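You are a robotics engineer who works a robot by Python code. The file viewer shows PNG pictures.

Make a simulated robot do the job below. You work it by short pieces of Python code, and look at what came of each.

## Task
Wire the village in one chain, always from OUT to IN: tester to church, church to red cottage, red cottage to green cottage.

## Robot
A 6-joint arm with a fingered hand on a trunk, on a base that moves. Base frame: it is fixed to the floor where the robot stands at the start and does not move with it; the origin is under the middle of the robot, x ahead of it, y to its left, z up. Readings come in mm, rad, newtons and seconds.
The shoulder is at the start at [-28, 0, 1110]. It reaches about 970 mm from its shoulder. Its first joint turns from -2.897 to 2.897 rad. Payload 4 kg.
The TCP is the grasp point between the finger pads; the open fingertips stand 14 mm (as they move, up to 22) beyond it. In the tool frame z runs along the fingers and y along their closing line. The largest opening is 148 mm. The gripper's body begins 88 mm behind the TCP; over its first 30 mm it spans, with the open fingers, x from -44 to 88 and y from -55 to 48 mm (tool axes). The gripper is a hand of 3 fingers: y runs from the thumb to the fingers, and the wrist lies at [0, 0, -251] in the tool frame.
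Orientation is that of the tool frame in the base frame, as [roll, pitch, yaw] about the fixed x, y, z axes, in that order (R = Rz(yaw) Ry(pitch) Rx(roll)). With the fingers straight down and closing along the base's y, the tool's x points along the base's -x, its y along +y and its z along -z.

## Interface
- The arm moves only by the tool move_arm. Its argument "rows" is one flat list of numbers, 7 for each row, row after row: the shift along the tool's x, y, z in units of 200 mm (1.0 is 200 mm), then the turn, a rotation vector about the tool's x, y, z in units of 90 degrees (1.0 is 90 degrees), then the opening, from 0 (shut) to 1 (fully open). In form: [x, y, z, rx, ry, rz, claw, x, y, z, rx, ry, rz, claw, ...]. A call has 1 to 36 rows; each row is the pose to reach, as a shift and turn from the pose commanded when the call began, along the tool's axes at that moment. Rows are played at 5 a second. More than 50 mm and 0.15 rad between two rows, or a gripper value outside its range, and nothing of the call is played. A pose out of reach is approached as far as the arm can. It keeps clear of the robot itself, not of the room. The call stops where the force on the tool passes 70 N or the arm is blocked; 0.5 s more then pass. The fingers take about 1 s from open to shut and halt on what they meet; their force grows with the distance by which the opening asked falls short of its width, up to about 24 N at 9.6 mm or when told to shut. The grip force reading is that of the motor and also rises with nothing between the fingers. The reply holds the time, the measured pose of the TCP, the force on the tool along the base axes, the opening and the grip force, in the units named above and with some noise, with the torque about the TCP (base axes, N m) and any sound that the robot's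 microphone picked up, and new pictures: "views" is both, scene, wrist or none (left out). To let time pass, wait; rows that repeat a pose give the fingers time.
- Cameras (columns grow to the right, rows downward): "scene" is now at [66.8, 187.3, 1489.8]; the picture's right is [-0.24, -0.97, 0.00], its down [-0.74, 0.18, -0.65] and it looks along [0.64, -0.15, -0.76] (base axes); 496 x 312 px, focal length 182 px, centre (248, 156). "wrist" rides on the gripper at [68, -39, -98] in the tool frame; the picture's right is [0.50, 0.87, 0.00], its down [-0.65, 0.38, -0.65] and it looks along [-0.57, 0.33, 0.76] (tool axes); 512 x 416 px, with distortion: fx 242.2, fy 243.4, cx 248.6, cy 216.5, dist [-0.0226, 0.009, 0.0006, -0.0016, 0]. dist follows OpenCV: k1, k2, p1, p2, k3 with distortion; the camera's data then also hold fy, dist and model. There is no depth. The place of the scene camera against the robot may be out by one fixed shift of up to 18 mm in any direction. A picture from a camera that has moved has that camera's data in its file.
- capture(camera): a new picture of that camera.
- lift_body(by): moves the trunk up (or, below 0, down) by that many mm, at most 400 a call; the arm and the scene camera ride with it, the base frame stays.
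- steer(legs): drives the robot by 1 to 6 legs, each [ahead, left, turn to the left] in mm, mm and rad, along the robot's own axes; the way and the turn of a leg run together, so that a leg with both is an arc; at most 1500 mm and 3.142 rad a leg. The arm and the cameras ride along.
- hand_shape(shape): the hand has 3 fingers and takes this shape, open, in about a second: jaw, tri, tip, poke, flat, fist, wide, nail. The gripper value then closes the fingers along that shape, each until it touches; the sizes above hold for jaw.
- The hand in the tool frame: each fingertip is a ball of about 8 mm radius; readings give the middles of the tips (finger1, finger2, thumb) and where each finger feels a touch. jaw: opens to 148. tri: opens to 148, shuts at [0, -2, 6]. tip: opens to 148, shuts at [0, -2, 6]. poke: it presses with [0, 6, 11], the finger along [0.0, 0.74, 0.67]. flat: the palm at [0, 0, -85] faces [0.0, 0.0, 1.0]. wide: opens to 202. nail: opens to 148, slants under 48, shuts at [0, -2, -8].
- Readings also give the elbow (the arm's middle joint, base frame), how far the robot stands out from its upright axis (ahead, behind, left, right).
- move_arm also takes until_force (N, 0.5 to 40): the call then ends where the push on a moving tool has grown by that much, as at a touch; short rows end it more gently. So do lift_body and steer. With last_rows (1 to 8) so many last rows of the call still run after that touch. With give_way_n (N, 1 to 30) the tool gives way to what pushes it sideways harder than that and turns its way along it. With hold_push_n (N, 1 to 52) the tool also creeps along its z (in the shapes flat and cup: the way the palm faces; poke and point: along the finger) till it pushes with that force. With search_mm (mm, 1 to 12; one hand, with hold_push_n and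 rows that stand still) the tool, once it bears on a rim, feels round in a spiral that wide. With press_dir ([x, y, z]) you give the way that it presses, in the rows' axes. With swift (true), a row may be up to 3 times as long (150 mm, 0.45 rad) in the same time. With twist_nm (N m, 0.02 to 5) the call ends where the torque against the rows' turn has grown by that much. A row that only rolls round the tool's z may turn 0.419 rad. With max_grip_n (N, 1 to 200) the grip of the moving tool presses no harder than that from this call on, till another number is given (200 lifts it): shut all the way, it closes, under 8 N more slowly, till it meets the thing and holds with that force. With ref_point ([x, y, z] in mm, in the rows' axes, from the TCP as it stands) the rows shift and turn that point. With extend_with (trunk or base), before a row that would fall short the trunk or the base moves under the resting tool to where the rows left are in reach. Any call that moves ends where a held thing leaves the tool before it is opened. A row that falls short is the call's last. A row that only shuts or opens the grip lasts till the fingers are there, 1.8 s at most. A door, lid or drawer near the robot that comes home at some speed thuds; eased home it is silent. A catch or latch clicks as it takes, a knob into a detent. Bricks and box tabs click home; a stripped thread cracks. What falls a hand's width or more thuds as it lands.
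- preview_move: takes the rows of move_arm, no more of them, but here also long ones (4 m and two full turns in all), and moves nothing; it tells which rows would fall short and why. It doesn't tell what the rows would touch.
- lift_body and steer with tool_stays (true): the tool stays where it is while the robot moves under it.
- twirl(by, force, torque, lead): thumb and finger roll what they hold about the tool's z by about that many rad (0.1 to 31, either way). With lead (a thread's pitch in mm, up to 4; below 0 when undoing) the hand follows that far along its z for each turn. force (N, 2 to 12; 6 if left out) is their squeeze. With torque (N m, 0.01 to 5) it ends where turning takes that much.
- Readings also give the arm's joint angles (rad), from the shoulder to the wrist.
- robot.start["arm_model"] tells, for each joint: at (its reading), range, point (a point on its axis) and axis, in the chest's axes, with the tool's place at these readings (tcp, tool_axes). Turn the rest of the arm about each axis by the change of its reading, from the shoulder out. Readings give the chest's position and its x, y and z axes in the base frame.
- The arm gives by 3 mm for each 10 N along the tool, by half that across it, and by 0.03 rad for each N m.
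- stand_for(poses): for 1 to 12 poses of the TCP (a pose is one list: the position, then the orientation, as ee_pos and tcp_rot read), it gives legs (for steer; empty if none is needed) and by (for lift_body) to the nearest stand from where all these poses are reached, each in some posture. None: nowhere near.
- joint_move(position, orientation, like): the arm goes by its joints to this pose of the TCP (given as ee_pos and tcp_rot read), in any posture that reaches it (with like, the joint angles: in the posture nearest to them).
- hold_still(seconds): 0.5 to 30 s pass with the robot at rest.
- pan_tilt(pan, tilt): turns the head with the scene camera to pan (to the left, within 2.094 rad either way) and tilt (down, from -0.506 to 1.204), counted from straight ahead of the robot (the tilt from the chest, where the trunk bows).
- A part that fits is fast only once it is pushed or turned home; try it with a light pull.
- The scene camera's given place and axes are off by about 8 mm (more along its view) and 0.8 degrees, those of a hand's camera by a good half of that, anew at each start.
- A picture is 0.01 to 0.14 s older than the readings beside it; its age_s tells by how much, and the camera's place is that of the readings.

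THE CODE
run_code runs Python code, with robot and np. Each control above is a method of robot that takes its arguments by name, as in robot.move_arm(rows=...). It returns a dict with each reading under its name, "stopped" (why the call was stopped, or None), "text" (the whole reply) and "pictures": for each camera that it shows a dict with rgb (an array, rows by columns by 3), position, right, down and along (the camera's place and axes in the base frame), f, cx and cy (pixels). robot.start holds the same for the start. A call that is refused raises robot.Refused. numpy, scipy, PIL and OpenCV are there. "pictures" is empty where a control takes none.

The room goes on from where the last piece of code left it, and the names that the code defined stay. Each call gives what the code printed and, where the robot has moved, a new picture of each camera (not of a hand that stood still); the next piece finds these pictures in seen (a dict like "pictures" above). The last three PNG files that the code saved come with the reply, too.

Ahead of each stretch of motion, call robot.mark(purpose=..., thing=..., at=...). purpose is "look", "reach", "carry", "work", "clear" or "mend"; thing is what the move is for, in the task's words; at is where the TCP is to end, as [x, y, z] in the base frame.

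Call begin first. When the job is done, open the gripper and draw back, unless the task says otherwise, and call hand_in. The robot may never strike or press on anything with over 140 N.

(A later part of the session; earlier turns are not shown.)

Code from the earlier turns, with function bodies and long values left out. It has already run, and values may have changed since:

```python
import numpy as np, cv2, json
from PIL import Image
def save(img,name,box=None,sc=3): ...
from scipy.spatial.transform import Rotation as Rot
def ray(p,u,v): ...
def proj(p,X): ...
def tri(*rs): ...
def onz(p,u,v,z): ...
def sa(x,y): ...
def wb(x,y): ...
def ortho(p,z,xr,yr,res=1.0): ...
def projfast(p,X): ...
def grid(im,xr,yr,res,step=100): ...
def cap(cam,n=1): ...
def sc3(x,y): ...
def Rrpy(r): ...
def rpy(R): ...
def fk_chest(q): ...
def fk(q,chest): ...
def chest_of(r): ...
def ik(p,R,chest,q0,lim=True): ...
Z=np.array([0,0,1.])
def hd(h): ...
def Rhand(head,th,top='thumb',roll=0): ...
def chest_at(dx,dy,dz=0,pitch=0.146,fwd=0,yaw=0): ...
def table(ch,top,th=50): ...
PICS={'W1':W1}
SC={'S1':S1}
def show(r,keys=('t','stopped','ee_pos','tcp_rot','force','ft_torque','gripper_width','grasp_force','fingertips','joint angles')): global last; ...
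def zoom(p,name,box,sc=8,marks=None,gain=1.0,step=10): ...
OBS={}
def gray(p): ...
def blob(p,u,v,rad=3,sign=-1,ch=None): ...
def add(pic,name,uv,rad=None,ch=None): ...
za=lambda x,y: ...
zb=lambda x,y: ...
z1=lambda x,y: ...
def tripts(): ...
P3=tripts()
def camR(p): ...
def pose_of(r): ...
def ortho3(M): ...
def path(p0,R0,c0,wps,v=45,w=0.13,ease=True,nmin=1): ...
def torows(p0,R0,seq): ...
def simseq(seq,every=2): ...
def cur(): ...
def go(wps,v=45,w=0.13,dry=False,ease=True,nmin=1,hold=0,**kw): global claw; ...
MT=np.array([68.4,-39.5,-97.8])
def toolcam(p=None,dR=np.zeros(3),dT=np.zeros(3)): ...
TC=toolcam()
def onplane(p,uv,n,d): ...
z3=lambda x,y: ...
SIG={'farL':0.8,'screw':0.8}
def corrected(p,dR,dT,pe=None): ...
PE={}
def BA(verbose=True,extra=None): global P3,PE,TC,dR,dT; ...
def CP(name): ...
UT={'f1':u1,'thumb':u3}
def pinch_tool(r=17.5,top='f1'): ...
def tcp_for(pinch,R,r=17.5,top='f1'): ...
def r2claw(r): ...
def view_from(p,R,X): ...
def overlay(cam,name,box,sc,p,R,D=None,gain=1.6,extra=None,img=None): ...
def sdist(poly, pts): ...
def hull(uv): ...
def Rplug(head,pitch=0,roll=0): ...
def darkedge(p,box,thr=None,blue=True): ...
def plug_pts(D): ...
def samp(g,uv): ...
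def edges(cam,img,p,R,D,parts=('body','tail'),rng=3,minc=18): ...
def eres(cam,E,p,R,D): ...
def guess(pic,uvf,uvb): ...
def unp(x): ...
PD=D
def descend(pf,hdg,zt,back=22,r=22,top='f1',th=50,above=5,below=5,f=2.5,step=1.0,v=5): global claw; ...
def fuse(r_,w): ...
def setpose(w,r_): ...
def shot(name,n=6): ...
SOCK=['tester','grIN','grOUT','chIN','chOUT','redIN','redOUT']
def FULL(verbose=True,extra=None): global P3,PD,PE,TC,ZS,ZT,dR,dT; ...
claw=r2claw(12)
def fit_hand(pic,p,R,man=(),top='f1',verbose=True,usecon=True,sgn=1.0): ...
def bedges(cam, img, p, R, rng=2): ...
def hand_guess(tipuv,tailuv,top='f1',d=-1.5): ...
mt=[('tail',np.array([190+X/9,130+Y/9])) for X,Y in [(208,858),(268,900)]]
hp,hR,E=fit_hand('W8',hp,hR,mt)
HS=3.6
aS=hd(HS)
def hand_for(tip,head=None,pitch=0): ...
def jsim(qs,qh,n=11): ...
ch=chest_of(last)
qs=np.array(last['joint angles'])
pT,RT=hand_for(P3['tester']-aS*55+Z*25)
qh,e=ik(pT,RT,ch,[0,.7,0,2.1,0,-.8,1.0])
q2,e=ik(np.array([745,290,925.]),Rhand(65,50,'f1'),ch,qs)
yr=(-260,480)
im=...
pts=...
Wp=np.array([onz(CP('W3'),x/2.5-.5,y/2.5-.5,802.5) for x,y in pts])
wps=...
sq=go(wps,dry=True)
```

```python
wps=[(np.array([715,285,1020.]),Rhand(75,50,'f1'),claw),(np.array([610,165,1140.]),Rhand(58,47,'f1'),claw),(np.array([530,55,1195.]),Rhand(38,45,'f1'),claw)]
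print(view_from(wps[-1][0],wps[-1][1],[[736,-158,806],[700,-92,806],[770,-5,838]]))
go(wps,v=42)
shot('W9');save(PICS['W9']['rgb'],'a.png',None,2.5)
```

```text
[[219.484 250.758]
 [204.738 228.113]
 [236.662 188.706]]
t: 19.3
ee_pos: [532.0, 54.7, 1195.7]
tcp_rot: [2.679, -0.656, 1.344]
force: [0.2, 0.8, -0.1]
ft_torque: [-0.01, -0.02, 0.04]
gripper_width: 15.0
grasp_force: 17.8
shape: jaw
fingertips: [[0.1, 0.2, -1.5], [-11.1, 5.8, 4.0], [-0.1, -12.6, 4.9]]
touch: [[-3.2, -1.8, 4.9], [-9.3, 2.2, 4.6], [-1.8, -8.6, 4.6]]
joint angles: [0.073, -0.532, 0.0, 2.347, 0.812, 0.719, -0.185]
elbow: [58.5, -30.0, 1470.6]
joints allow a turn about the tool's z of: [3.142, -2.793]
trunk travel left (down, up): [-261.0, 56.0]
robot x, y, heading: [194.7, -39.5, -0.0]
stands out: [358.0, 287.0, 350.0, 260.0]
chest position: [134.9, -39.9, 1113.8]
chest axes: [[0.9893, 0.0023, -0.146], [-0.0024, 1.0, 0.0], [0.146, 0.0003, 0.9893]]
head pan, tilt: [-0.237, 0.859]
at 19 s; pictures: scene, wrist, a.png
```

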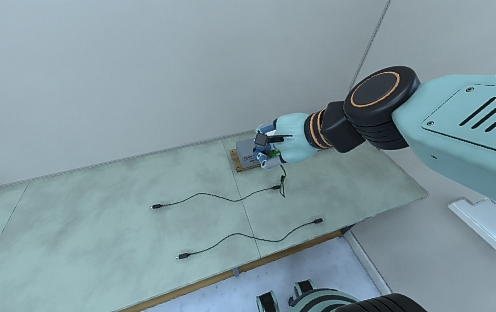

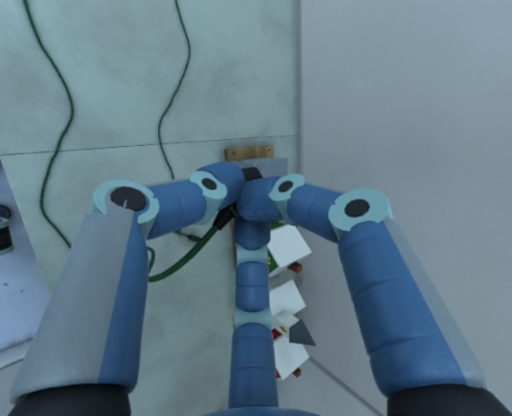

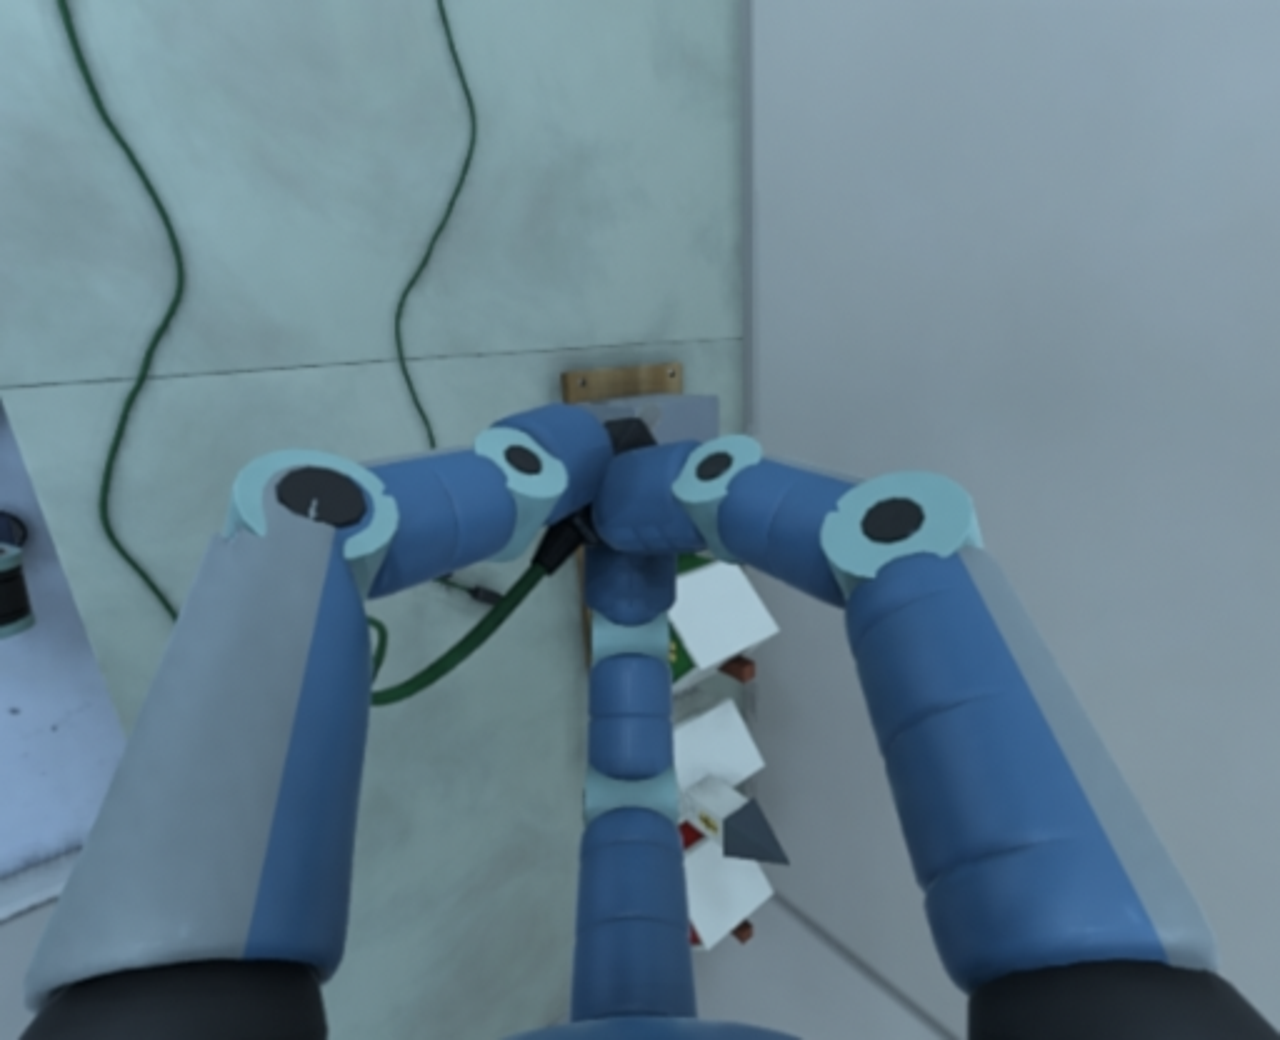

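```python
SC['S9']=cap('scene',6);S9=SC['S9']
zoom(PICS['W9'],'a.png',(140,200,240,290),11,gain=1.5);zoom(S9,'b.png',(250,140,320,210),15,gain=1.3)
c=CP('W9')
for z in (806,815,825): print(z,onz(c,472/2.5-.5,592/2.5-.5,z).round(),onz(c,500/2.5-.5,600/2.5-.5,z).round(),onz(c,445/2.5-.5,580/2.5-.5,z).round())
```

```text
806 [ 659. -105.  806.] [ 686. -119.  806.] [636. -88. 806.]
815 [ 656. -101.  815.] [ 681. -115.  815.] [633. -85. 815.]
825 [651. -97. 825.] [ 677. -111.  825.] [629. -81. 825.]
at 19 s; pictures: a.png, b.png
```

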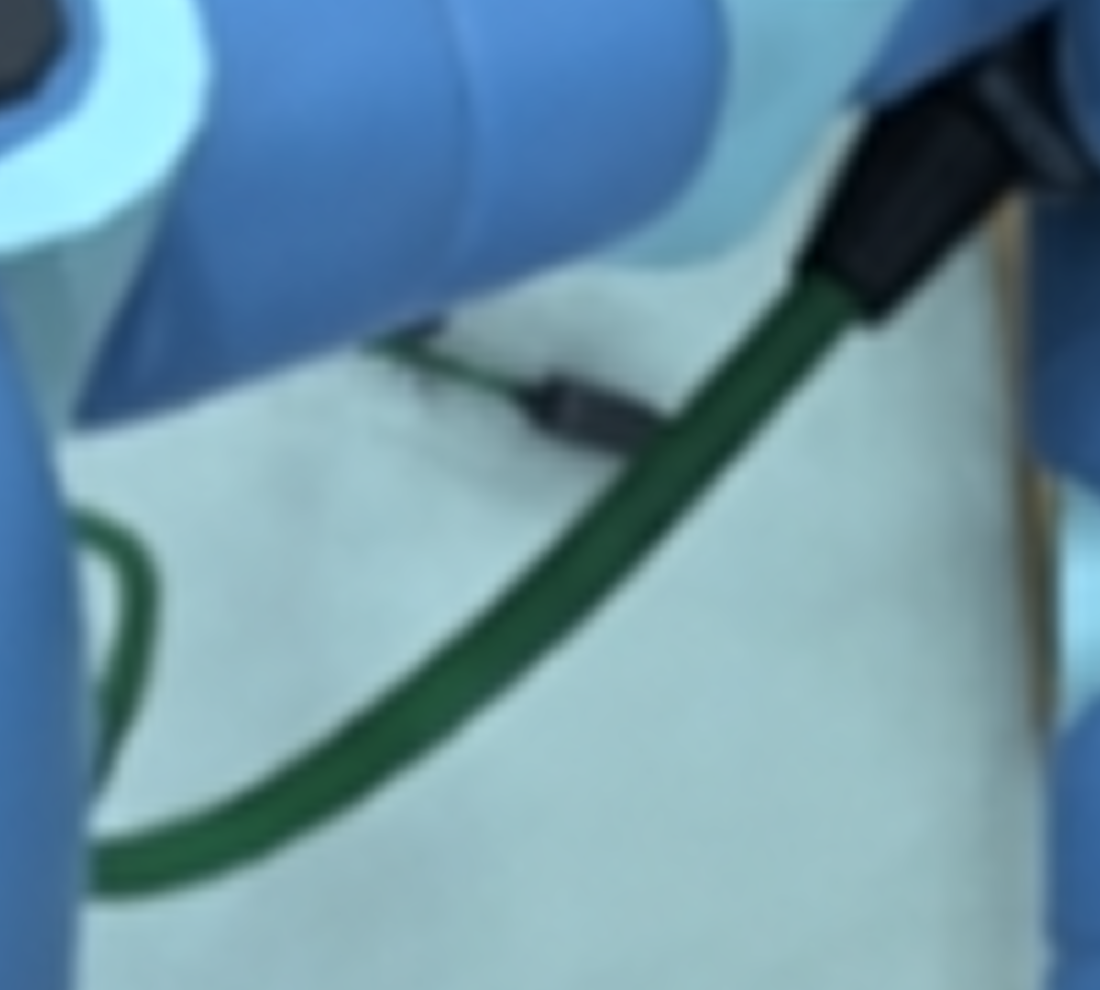

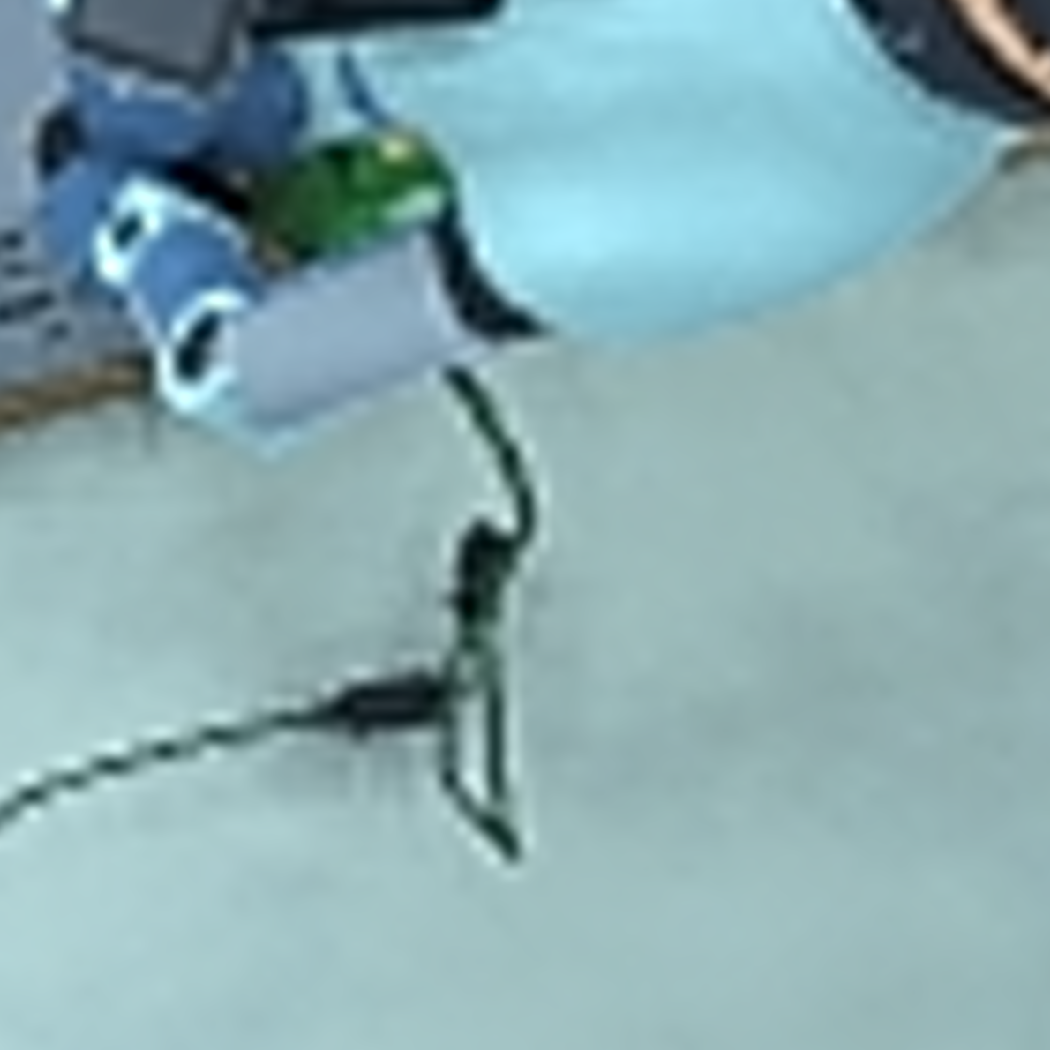

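```python
ch=chest_of(last);qs=np.array(last['joint angles'])
pT,RT=hand_for(P3['tester']-aS*60+Z*60)
qh,e=ik(pT,RT,ch,[0,.7,0,2.1,0,-.8,1.0]);print(pT,qh,e);jsim(qs,qh)
for d,h,l in ((60,60,0),(40,25,0),(25,10,0),(12,4,0),(4,0,0)):
    p_,R_=hand_for(P3['tester']-aS*d+Z*h);print(d,h,view_from(p_,R_,P3['tester']).round(),ik(p_,R_,ch,qh)[0].round(2))
print(proj(TC,hp+hR[:,0]*9))
```

```text
[678.578 -11.117 911.776] [-0.052  0.458  0.     2.46   0.002 -0.889  1.048] 1.548523761272585e-13
0.0 tcp [ 532.   56. 1196.] tip [ 554.   74. 1177.] axis [ 0.77  0.61 -0.18] up [0.14 0.12 0.98] cam [ 458.   84. 1293.] wrist [ 393.  -53. 1374.]
0.1 tcp [ 560.   27. 1157.] tip [ 584.   41. 1136.] axis [ 0.84  0.49 -0.25] up [0.21 0.14 0.97] cam [ 496.   70. 1256.] wrist [ 416.  -52. 1347.]
0.2 tcp [ 584.    0. 1121.] tip [ 609.   10. 1098.] axis [ 0.88  0.36 -0.29] up [0.25 0.16 0.95] cam [ 529.   56. 1219.] wrist [ 437.  -51. 1317.]
0.3 tcp [ 605.  -23. 1088.] tip [ 631.  -17. 1065.] axis [ 0.92  0.25 -0.31] up [0.27 0.18 0.95] cam [ 556.   44. 1183.] wrist [ 454.  -48. 1286.]
0.4 tcp [ 623.  -40. 1057.] tip [ 650.  -37. 1035.] axis [ 0.94  0.16 -0.3 ] up [0.27 0.19 0.94] cam [ 579.   33. 1149.] wrist [ 467.  -46. 1254.]
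0.5 tcp [ 640.  -52. 1030.] tip [ 667.  -51. 1008.] axis [ 0.96  0.09 -0.27] up [0.25 0.2  0.95] cam [ 597.   27. 1118.] wrist [ 477.  -42. 1220.]
0.6 tcp [ 654.  -57. 1004.] tip [683. -58. 983.] axis [ 0.97  0.05 -0.22] up [0.21 0.2  0.96] cam [ 611.   24. 1089.] wrist [ 483.  -39. 1186.]
0.7 tcp [666. -55. 979.] tip [696. -56. 960.] axis [ 0.98  0.03 -0.17] up [0.16 0.18 0.97] cam [ 620.   26. 1063.] wrist [ 486.  -35. 1153.]
0.8 tcp [675. -46. 956.] tip [705. -47. 938.] axis [ 0.99  0.03 -0.11] up [0.11 0.15 0.98] cam [ 624.   32. 1040.] wrist [ 485.  -31. 1119.]
0.9 tcp [679. -31. 933.] tip [711. -31. 918.] axis [ 1.    0.04 -0.05] up [0.05 0.09 1.  ] cam [ 623.   42. 1019.] wrist [ 481.  -27. 1086.]
1.0 tcp [679. -11. 912.] tip [711.  -9. 898.] axis [1.   0.06 0.  ] up [ 0. -0.  1.] cam [ 617.   53. 1000.] wrist [ 473.  -23. 1054.]
60 60 [[242. 123.]] [-0.05  0.46  0.    2.46  0.   -0.89  1.05]
40 25 [[261. 130.]] [-0.05  0.58  0.    2.38  0.   -0.93  1.05]
25 10 [[267. 139.]] [-0.05  0.64  0.    2.32  0.   -0.92  1.05]
12 4 [[265. 150.]] [-0.05  0.66  0.    2.27  0.   -0.9   1.05]
4 0 [[264. 158.]] [-0.05  0.68  0.    2.24  0.   -0.89  1.05]
[[261.266 162.348]]
at 19 s; pictures: none, as the robot has not moved
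```

```python
pT,RT=hand_for(P3['tester']-aS*50+Z*40)
qh,e=ik(pT,RT,ch,qh)
robot.mark(purpose='carry',thing='plug, to the tester OUT',at=[float(v) for v in hand_for(P3['tester'])[0]])
r=robot.joint_move(position=[float(v) for v in pT],orientation=[float(v) for v in rpy(RT)],like=[float(v) for v in qh]);show(r)
shot('W10');save(PICS['W10']['rgb'],'a.png',None,2.5);print(pT,rpy(RT))
```

```text
Traceback (most recent call last):
  File "code36", line 5, in <module>
    r=robot.joint_move(position=[float(v) for v in pT],orientation=[float(v) for v in rpy(RT)],like=[float(v) for v in qh]);show(r)
Refused: it found no way there; nothing moved
at 19 s; pictures: scene, wrist
```

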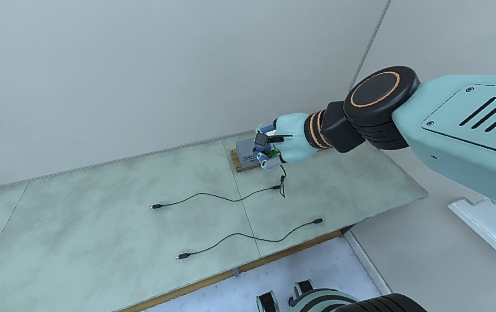

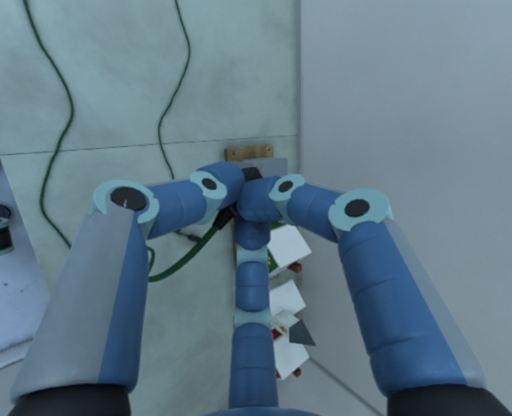

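```python
def jseq(qs,qh,n,c=None,ease=True):
    ch=chest_of(last);p0,R0=cur();pk,Rk,_=fk(qs,ch);out=[]
    k=np.arange(n)+.5;sp=np.minimum(1,np.minimum(k/1.6,(n-k)/2.2)) if ease else np.ones(n)
    for t in np.cumsum(sp)/sp.sum():
        p,R,_=fk(qs+(qh-qs)*t,ch);out.append((p,ortho3(R),claw if c is None else c))
    return pk,ortho3(Rk),out
pk,Rk,seq=jseq(qs,qh,16)
rows=torows(pk,Rk,seq)
print(max(np.linalg.norm(seq[i+1][0]-seq[i][0]) for i in range(len(seq)-1)),max(Rot.from_matrix(seq[i+1][1].T@seq[i][1]).magnitude() for i in range(len(seq)-1)))
r=robot.preview_move(rows=rows);print(r['text']);print(r.keys())
```

```text
38.40450475574989 0.10678062566525319
every row is in reach
fingertips at the last pose, as now bent (base frame): [[684.0, -10.0, 893.0], [686.0, -21.0, 884.0], [686.0, 1.0, 884.0]]
dict_keys(['stopped', 'text', 'every row is in reach', 'fingertips at the last pose, as now bent (base frame)', 'pictures'])
at 19 s; pictures: scene, wrist
```

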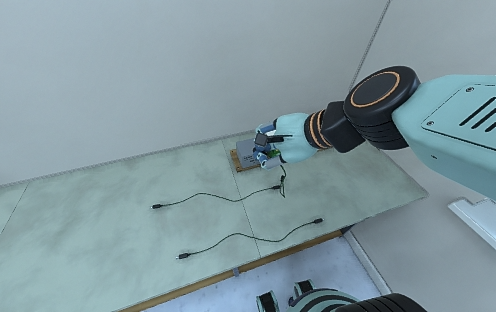

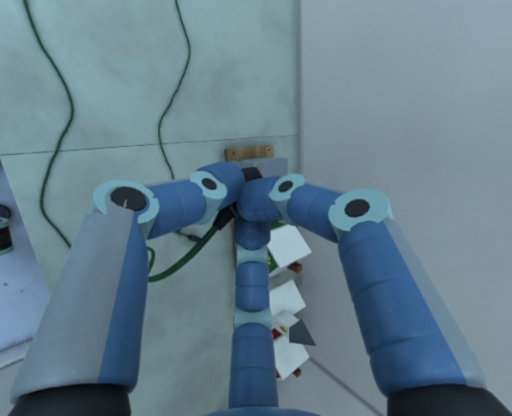

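```python
r=robot.move_arm(rows=rows);show(r)
shot('W10');save(PICS['W10']['rgb'],'a.png',None,2.5);print(pT,rpy(RT))
```

```text
t: 23.2
ee_pos: [687.3, -9.8, 890.5]
tcp_rot: [2.524, -0.8, 0.832]
force: [-1.2, 0.4, -0.4]
ft_torque: [-0.02, -0.02, 0.03]
gripper_width: 14.9
grasp_force: 17.0
shape: jaw
fingertips: [[0.1, 0.2, -1.5], [-11.1, 5.8, 4.0], [-0.1, -12.6, 4.9]]
touch: [[-2.1, -2.9, 5.2], [-9.0, 1.8, 4.0], [-2.0, -9.2, 4.3]]
joint angles: [-0.059, 0.534, 0.0, 2.421, 0.014, -0.925, 1.047]
elbow: [430.2, -26.3, 1378.3]
joints allow a turn about the tool's z of: [1.92, -4.014]
trunk travel left (down, up): [-261.0, 56.0]
robot x, y, heading: [194.6, -39.5, -0.0]
stands out: [508.0, 287.0, 350.0, 260.0]
chest position: [134.8, -40.0, 1113.8]
chest axes: [[0.9893, 0.0023, -0.146], [-0.0024, 1.0, 0.0], [0.146, 0.0003, 0.9893]]
head pan, tilt: [-0.237, 0.859]
[688.558 -10.489 891.776] [ 2.524 -0.799  0.838]
at 23 s; pictures: scene, wrist, a.png
```

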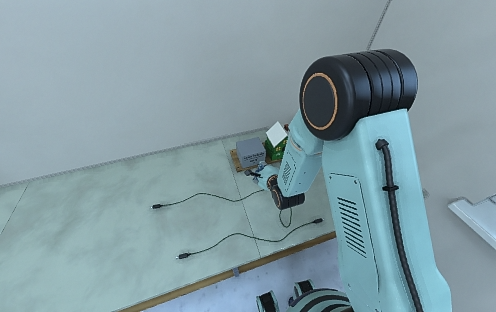

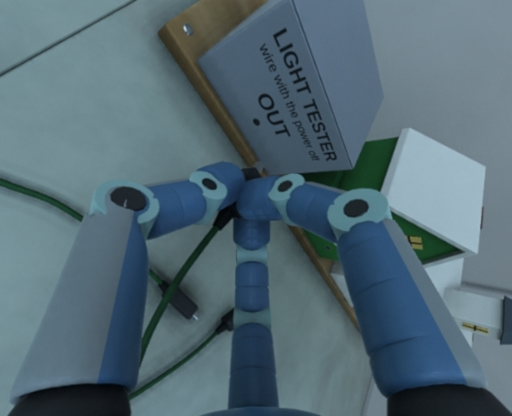

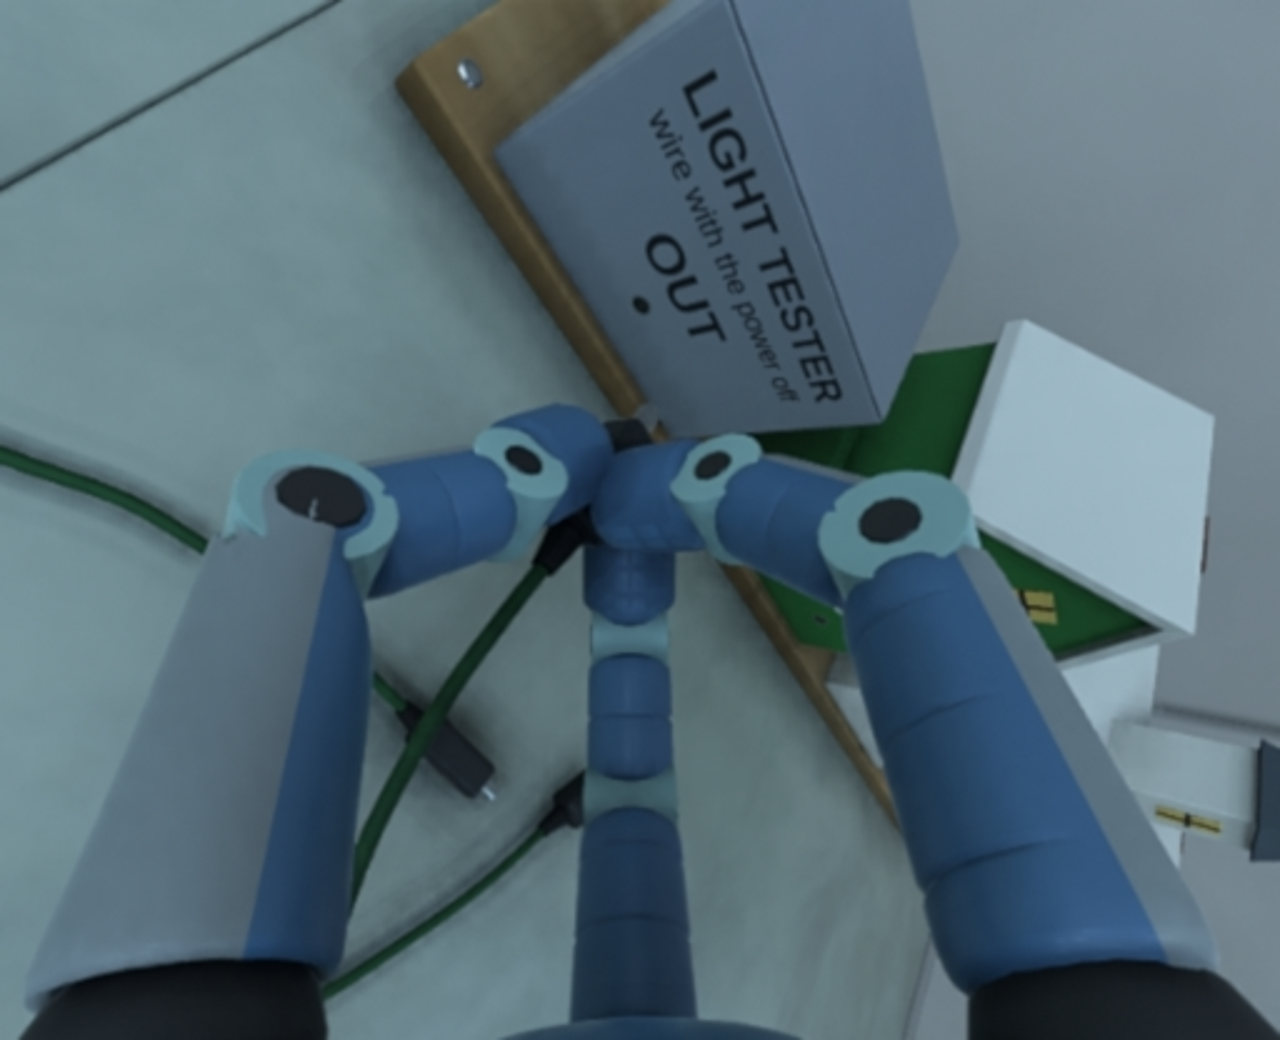

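```python
w=PICS['W10'];z25=lambda x,y:(x/2.5-.3,y/2.5-.3)
add('W10','tester',z25(641,305),6);add('W10','grOUT',z25(820,620),3,1)
pred={n:proj(CP('W10'),P3[n])[0].round(1) for n in ('tester','grOUT','teBL','teTR','teTL','screw','chWT','teBR')};print(pred,OBS[('W10','tester')],OBS[('W10','grOUT')])
zoom(w,'a.png',(150,0,370,190),6,marks=list(pred.values()),gain=1.3)
hp2,hR2,E=fit_hand('W10',hp,hR)
overlay(TC,'b.png',(205,110,295,240),9,hp2,hR2,img=w,extra=[uv for _,uv in E],gain=2);
zoom(w,'c.png',(300,220,512,360),6,marks=list(pred.values()),gain=1.3);
```

```text
{'tester': array([255.6, 123.8]), 'grOUT': array([327. , 248.4]), 'teBL': array([193.8,  59.4]), 'teTR': array([351.5, 170.1]), 'teTL': array([289.9,  -1.7]), 'screw': array([186.9,  30.7]), 'chWT': array([473.1, 328.1]), 'teBR': array([269.4, 176.4])} (255.9069260054006, 121.64473216920182) (327.46511794642055, 247.46192065351468)
front [ 0.5  0.7 27.8] tip [ 4.6  3.3 35.3] lean 57.6 skew 1.2 roll 3.7 pinch in plug [-23.7   0.4   6.3] sd [0.4 0.3 0.9] [1.4 2.5 3.4] cost 2.0 40
at 23 s; pictures: a.png, b.png, c.png
```

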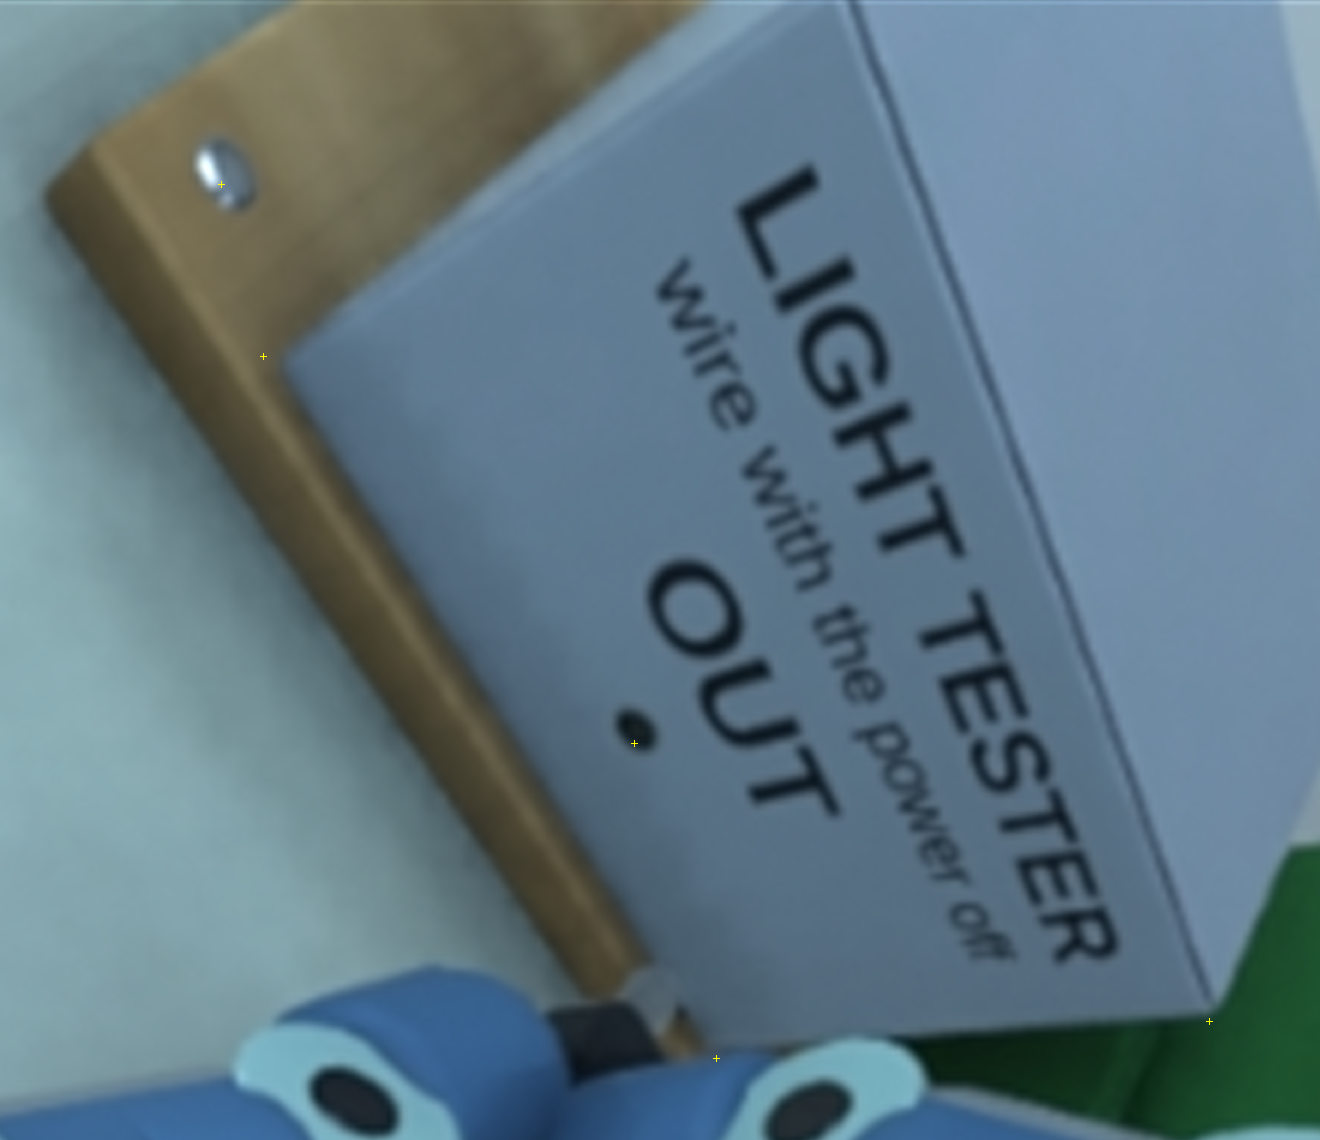

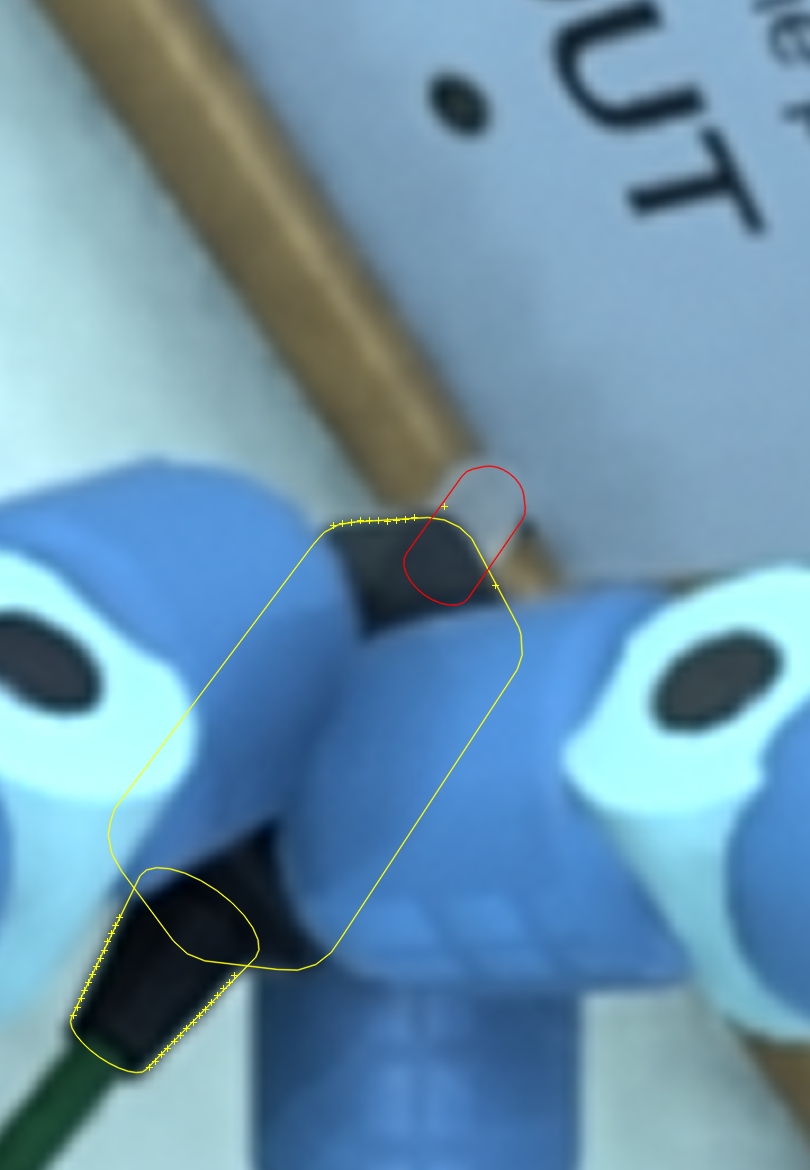

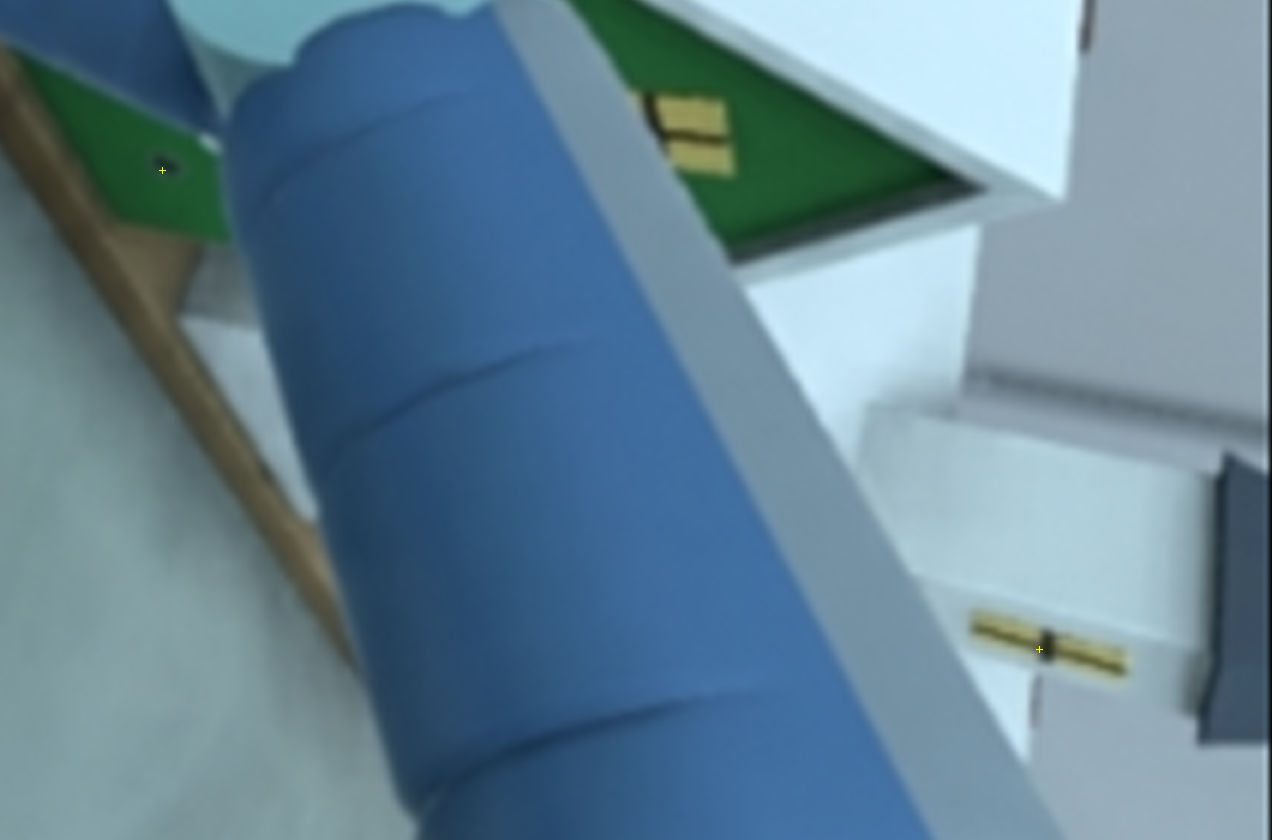

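```python
za=lambda x,y:(150+x/6,y/6);zc_=lambda x,y:(300+x/6,220+y/6)
for n,uv in dict(screw=za(226,174),teTR=za(1215,1008),teBL=za(281,362),chWT=zc_(1047,645),grWT=zc_(660,130),chBL=zc_(180,318),teBR=za(708,1047)).items(): add('W10',n,uv)
SIG.update(teBL=0.8,teBR=0.8,teTL=0.6,teTR=0.5,chBL=0.6,chBR=0.6,redBL=0.6,screw=0.6)
FULL(verbose=False)
def stretch(p,name,box,sc,lo=None,hi=None,ov=None):
    a=p['rgbf'][box[1]:box[3],box[0]:box[2]];lo=np.percentile(a,8,axis=(0,1)) if lo is None else lo;hi=np.percentile(a,98,axis=(0,1)) if hi is None else hi
    q=dict(p);q['rgbf']=(p['rgbf']-lo)/(hi-lo)*255;return zoom(q,name,box,sc),q
stretch(PICS['W10'],'a.png',(240,150,275,185),28,np.array([40,45,50]),np.array([100,115,135]));
```

```text
dR [-0.0073, 0.0023, -0.0026] [0.0017, 0.0014, 0.0019] dT [-5.54  0.62  2.53] [0.63 0.43 1.08] cost 12.9 ZT 799.3 {'L': 30.02, 'W': 12.96, 'H': 12.88, 'rc': 3.41, 'Lb': 8.86, 'rb': 2.47, 'Ls': 9.72, 'rs0': 4.13, 'rs1': 2.57}
farL [801.1 379.3  83.2]
farR [ 736.6 -158.1  -96.5]
nearR [ 453.7 -190.6  -90.7]
chIN [ 789.  -282.3  837.5] [1.2 0.9 1. ]
chOUT [ 792.4 -336.2  837.5] [1.3 1.  1. ]
grIN [ 778.9 -127.6  837.5] [0.9 0.7 1. ]
grOUT [ 782.6 -181.5  837.5] [0.8 0.8 0.9]
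tester [771.6  -4.8 837.4] [0.8 0.5 0.9]
at 23 s; pictures: a.png
```

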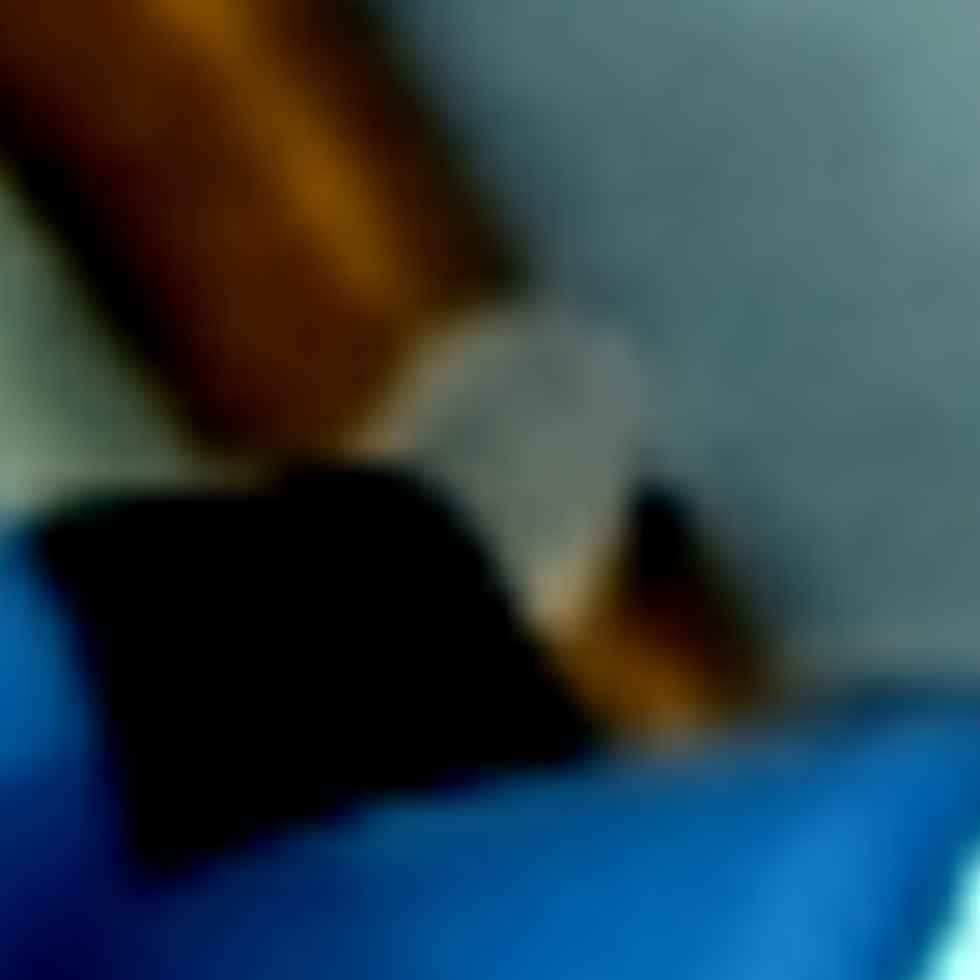

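```python
mb=[('barrel',np.array([240+X/28,150+Y/28])) for X,Y in [(385,395),(440,325),(520,298),(600,315),(640,380),(638,470),(605,570),(580,630)]]
mb+=[('body',np.array([240+X/28,150+Y/28])) for X,Y in [(380,462),(440,495),(490,565),(530,635),(580,710)]]
mt10=[('tail',np.array([205+X/9,110+Y/9])) for X,Y in [(72,1025),(130,1075)]]
print('W8');a8,b8,_=fit_hand('W8',hp,hR,mt)
hp,hR,E=fit_hand('W10',hp,hR,mb+mt10)
overlay(TC,'a.png',(205,150,285,240),12,hp,hR,img=PICS['W10'],extra=[uv for _,uv in E],gain=2);
S=np.array([P3[n] for n in SOCK if n in P3]);HS=-np.degrees(np.arctan(np.polyfit(S[:,1],S[:,0],1)[0]));aS=hd(HS);print('HS',HS)
def unroll(R,top='f1'):
    nl=np.cross([0,0,1.],UT[top]);ax=R[:,0];y=nl-ax*(nl@ax);y/=np.linalg.norm(y);y*=np.sign(y@R[:,1]);return np.stack([ax,y,np.cross(ax,y)],1)
hR=unroll(hR)
def here(name):
    w=PICS[name];pe=PE.get(name,np.zeros(6));return w['tp']+pe[:3],Rot.from_rotvec(pe[3:]).as_matrix()@w['tR']
def gofrom(name,wps,v=45,w=0.13,hold=0,ease=True,**kw):
    global claw
    p0,R0=here(name);seq=path(p0,R0,claw,wps,v,w,ease);seq+=[seq[-1]]*hold
    r=robot.move_arm(rows=torows(p0,R0,seq),**kw);claw=seq[-1][2];show(r);return r
pT,RT=hand_for(P3['tester']-aS*8)
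gofrom('W10',[(hand_for(P3['tester']-aS*22+Z*8)[0],RT,claw),(pT,RT,claw)],v=20)
shot('W11');print(pT,rpy(RT));overlay(TC,'b.png',(205,130,295,240),11,hp,hR,img=PICS['W11'],extra=proj(CP('W11'),P3['tester']),gain=2);
```

```text
W8
front [ 0.9  0.8 26.8] tip [ 5.3  3.3 34.1] lean 55.4 skew -0.6 roll -0.5 pinch in plug [-23.2   0.4   5.7] sd [0.3 0.2 0.5] [1.1 1.1 1.9] cost 6.1 65
front [-0.2  1.2 27.9] tip [ 4.1  3.6 35.2] lean 56.1 skew -0.1 roll -0.1 pinch in plug [-23.3   1.3   7.2] sd [0.3 0.2 0.6] [1.1 1.3 2. ] cost 20.5 56
HS 3.6198197134927375
t: 24.7
ee_pos: [733.0, -7.6, 854.7]
tcp_rot: [2.508, -0.805, 0.86]
force: [0.0, 0.0, -0.2]
ft_torque: [0.02, -0.01, 0.02]
gripper_width: 14.9
grasp_force: 17.8
shape: jaw
fingertips: [[0.1, 0.2, -1.5], [-10.4, 6.1, 4.8], [-0.1, -12.6, 4.9]]
touch: [-, [-9.3, 1.6, 4.7], [-2.4, -8.3, 5.1]]
joint angles: [-0.051, 0.679, 0.0, 2.255, -0.009, -0.916, 1.045]
elbow: [465.7, -25.0, 1336.0]
joints allow a turn about the tool's z of: [1.92, -4.014]
trunk travel left (down, up): [-261.0, 56.0]
robot x, y, heading: [194.7, -39.5, -0.0]
stands out: [554.0, 287.0, 350.0, 260.0]
chest position: [134.9, -39.9, 1113.9]
chest axes: [[0.9893, 0.0023, -0.1461], [-0.0024, 1.0, 0.0], [0.1461, 0.0004, 0.9893]]
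head pan, tilt: [-0.237, 0.859]
[731.329  -6.148 852.568] [ 2.501 -0.803  0.864]
at 25 s; pictures: scene, wrist, a.png, b.png
```

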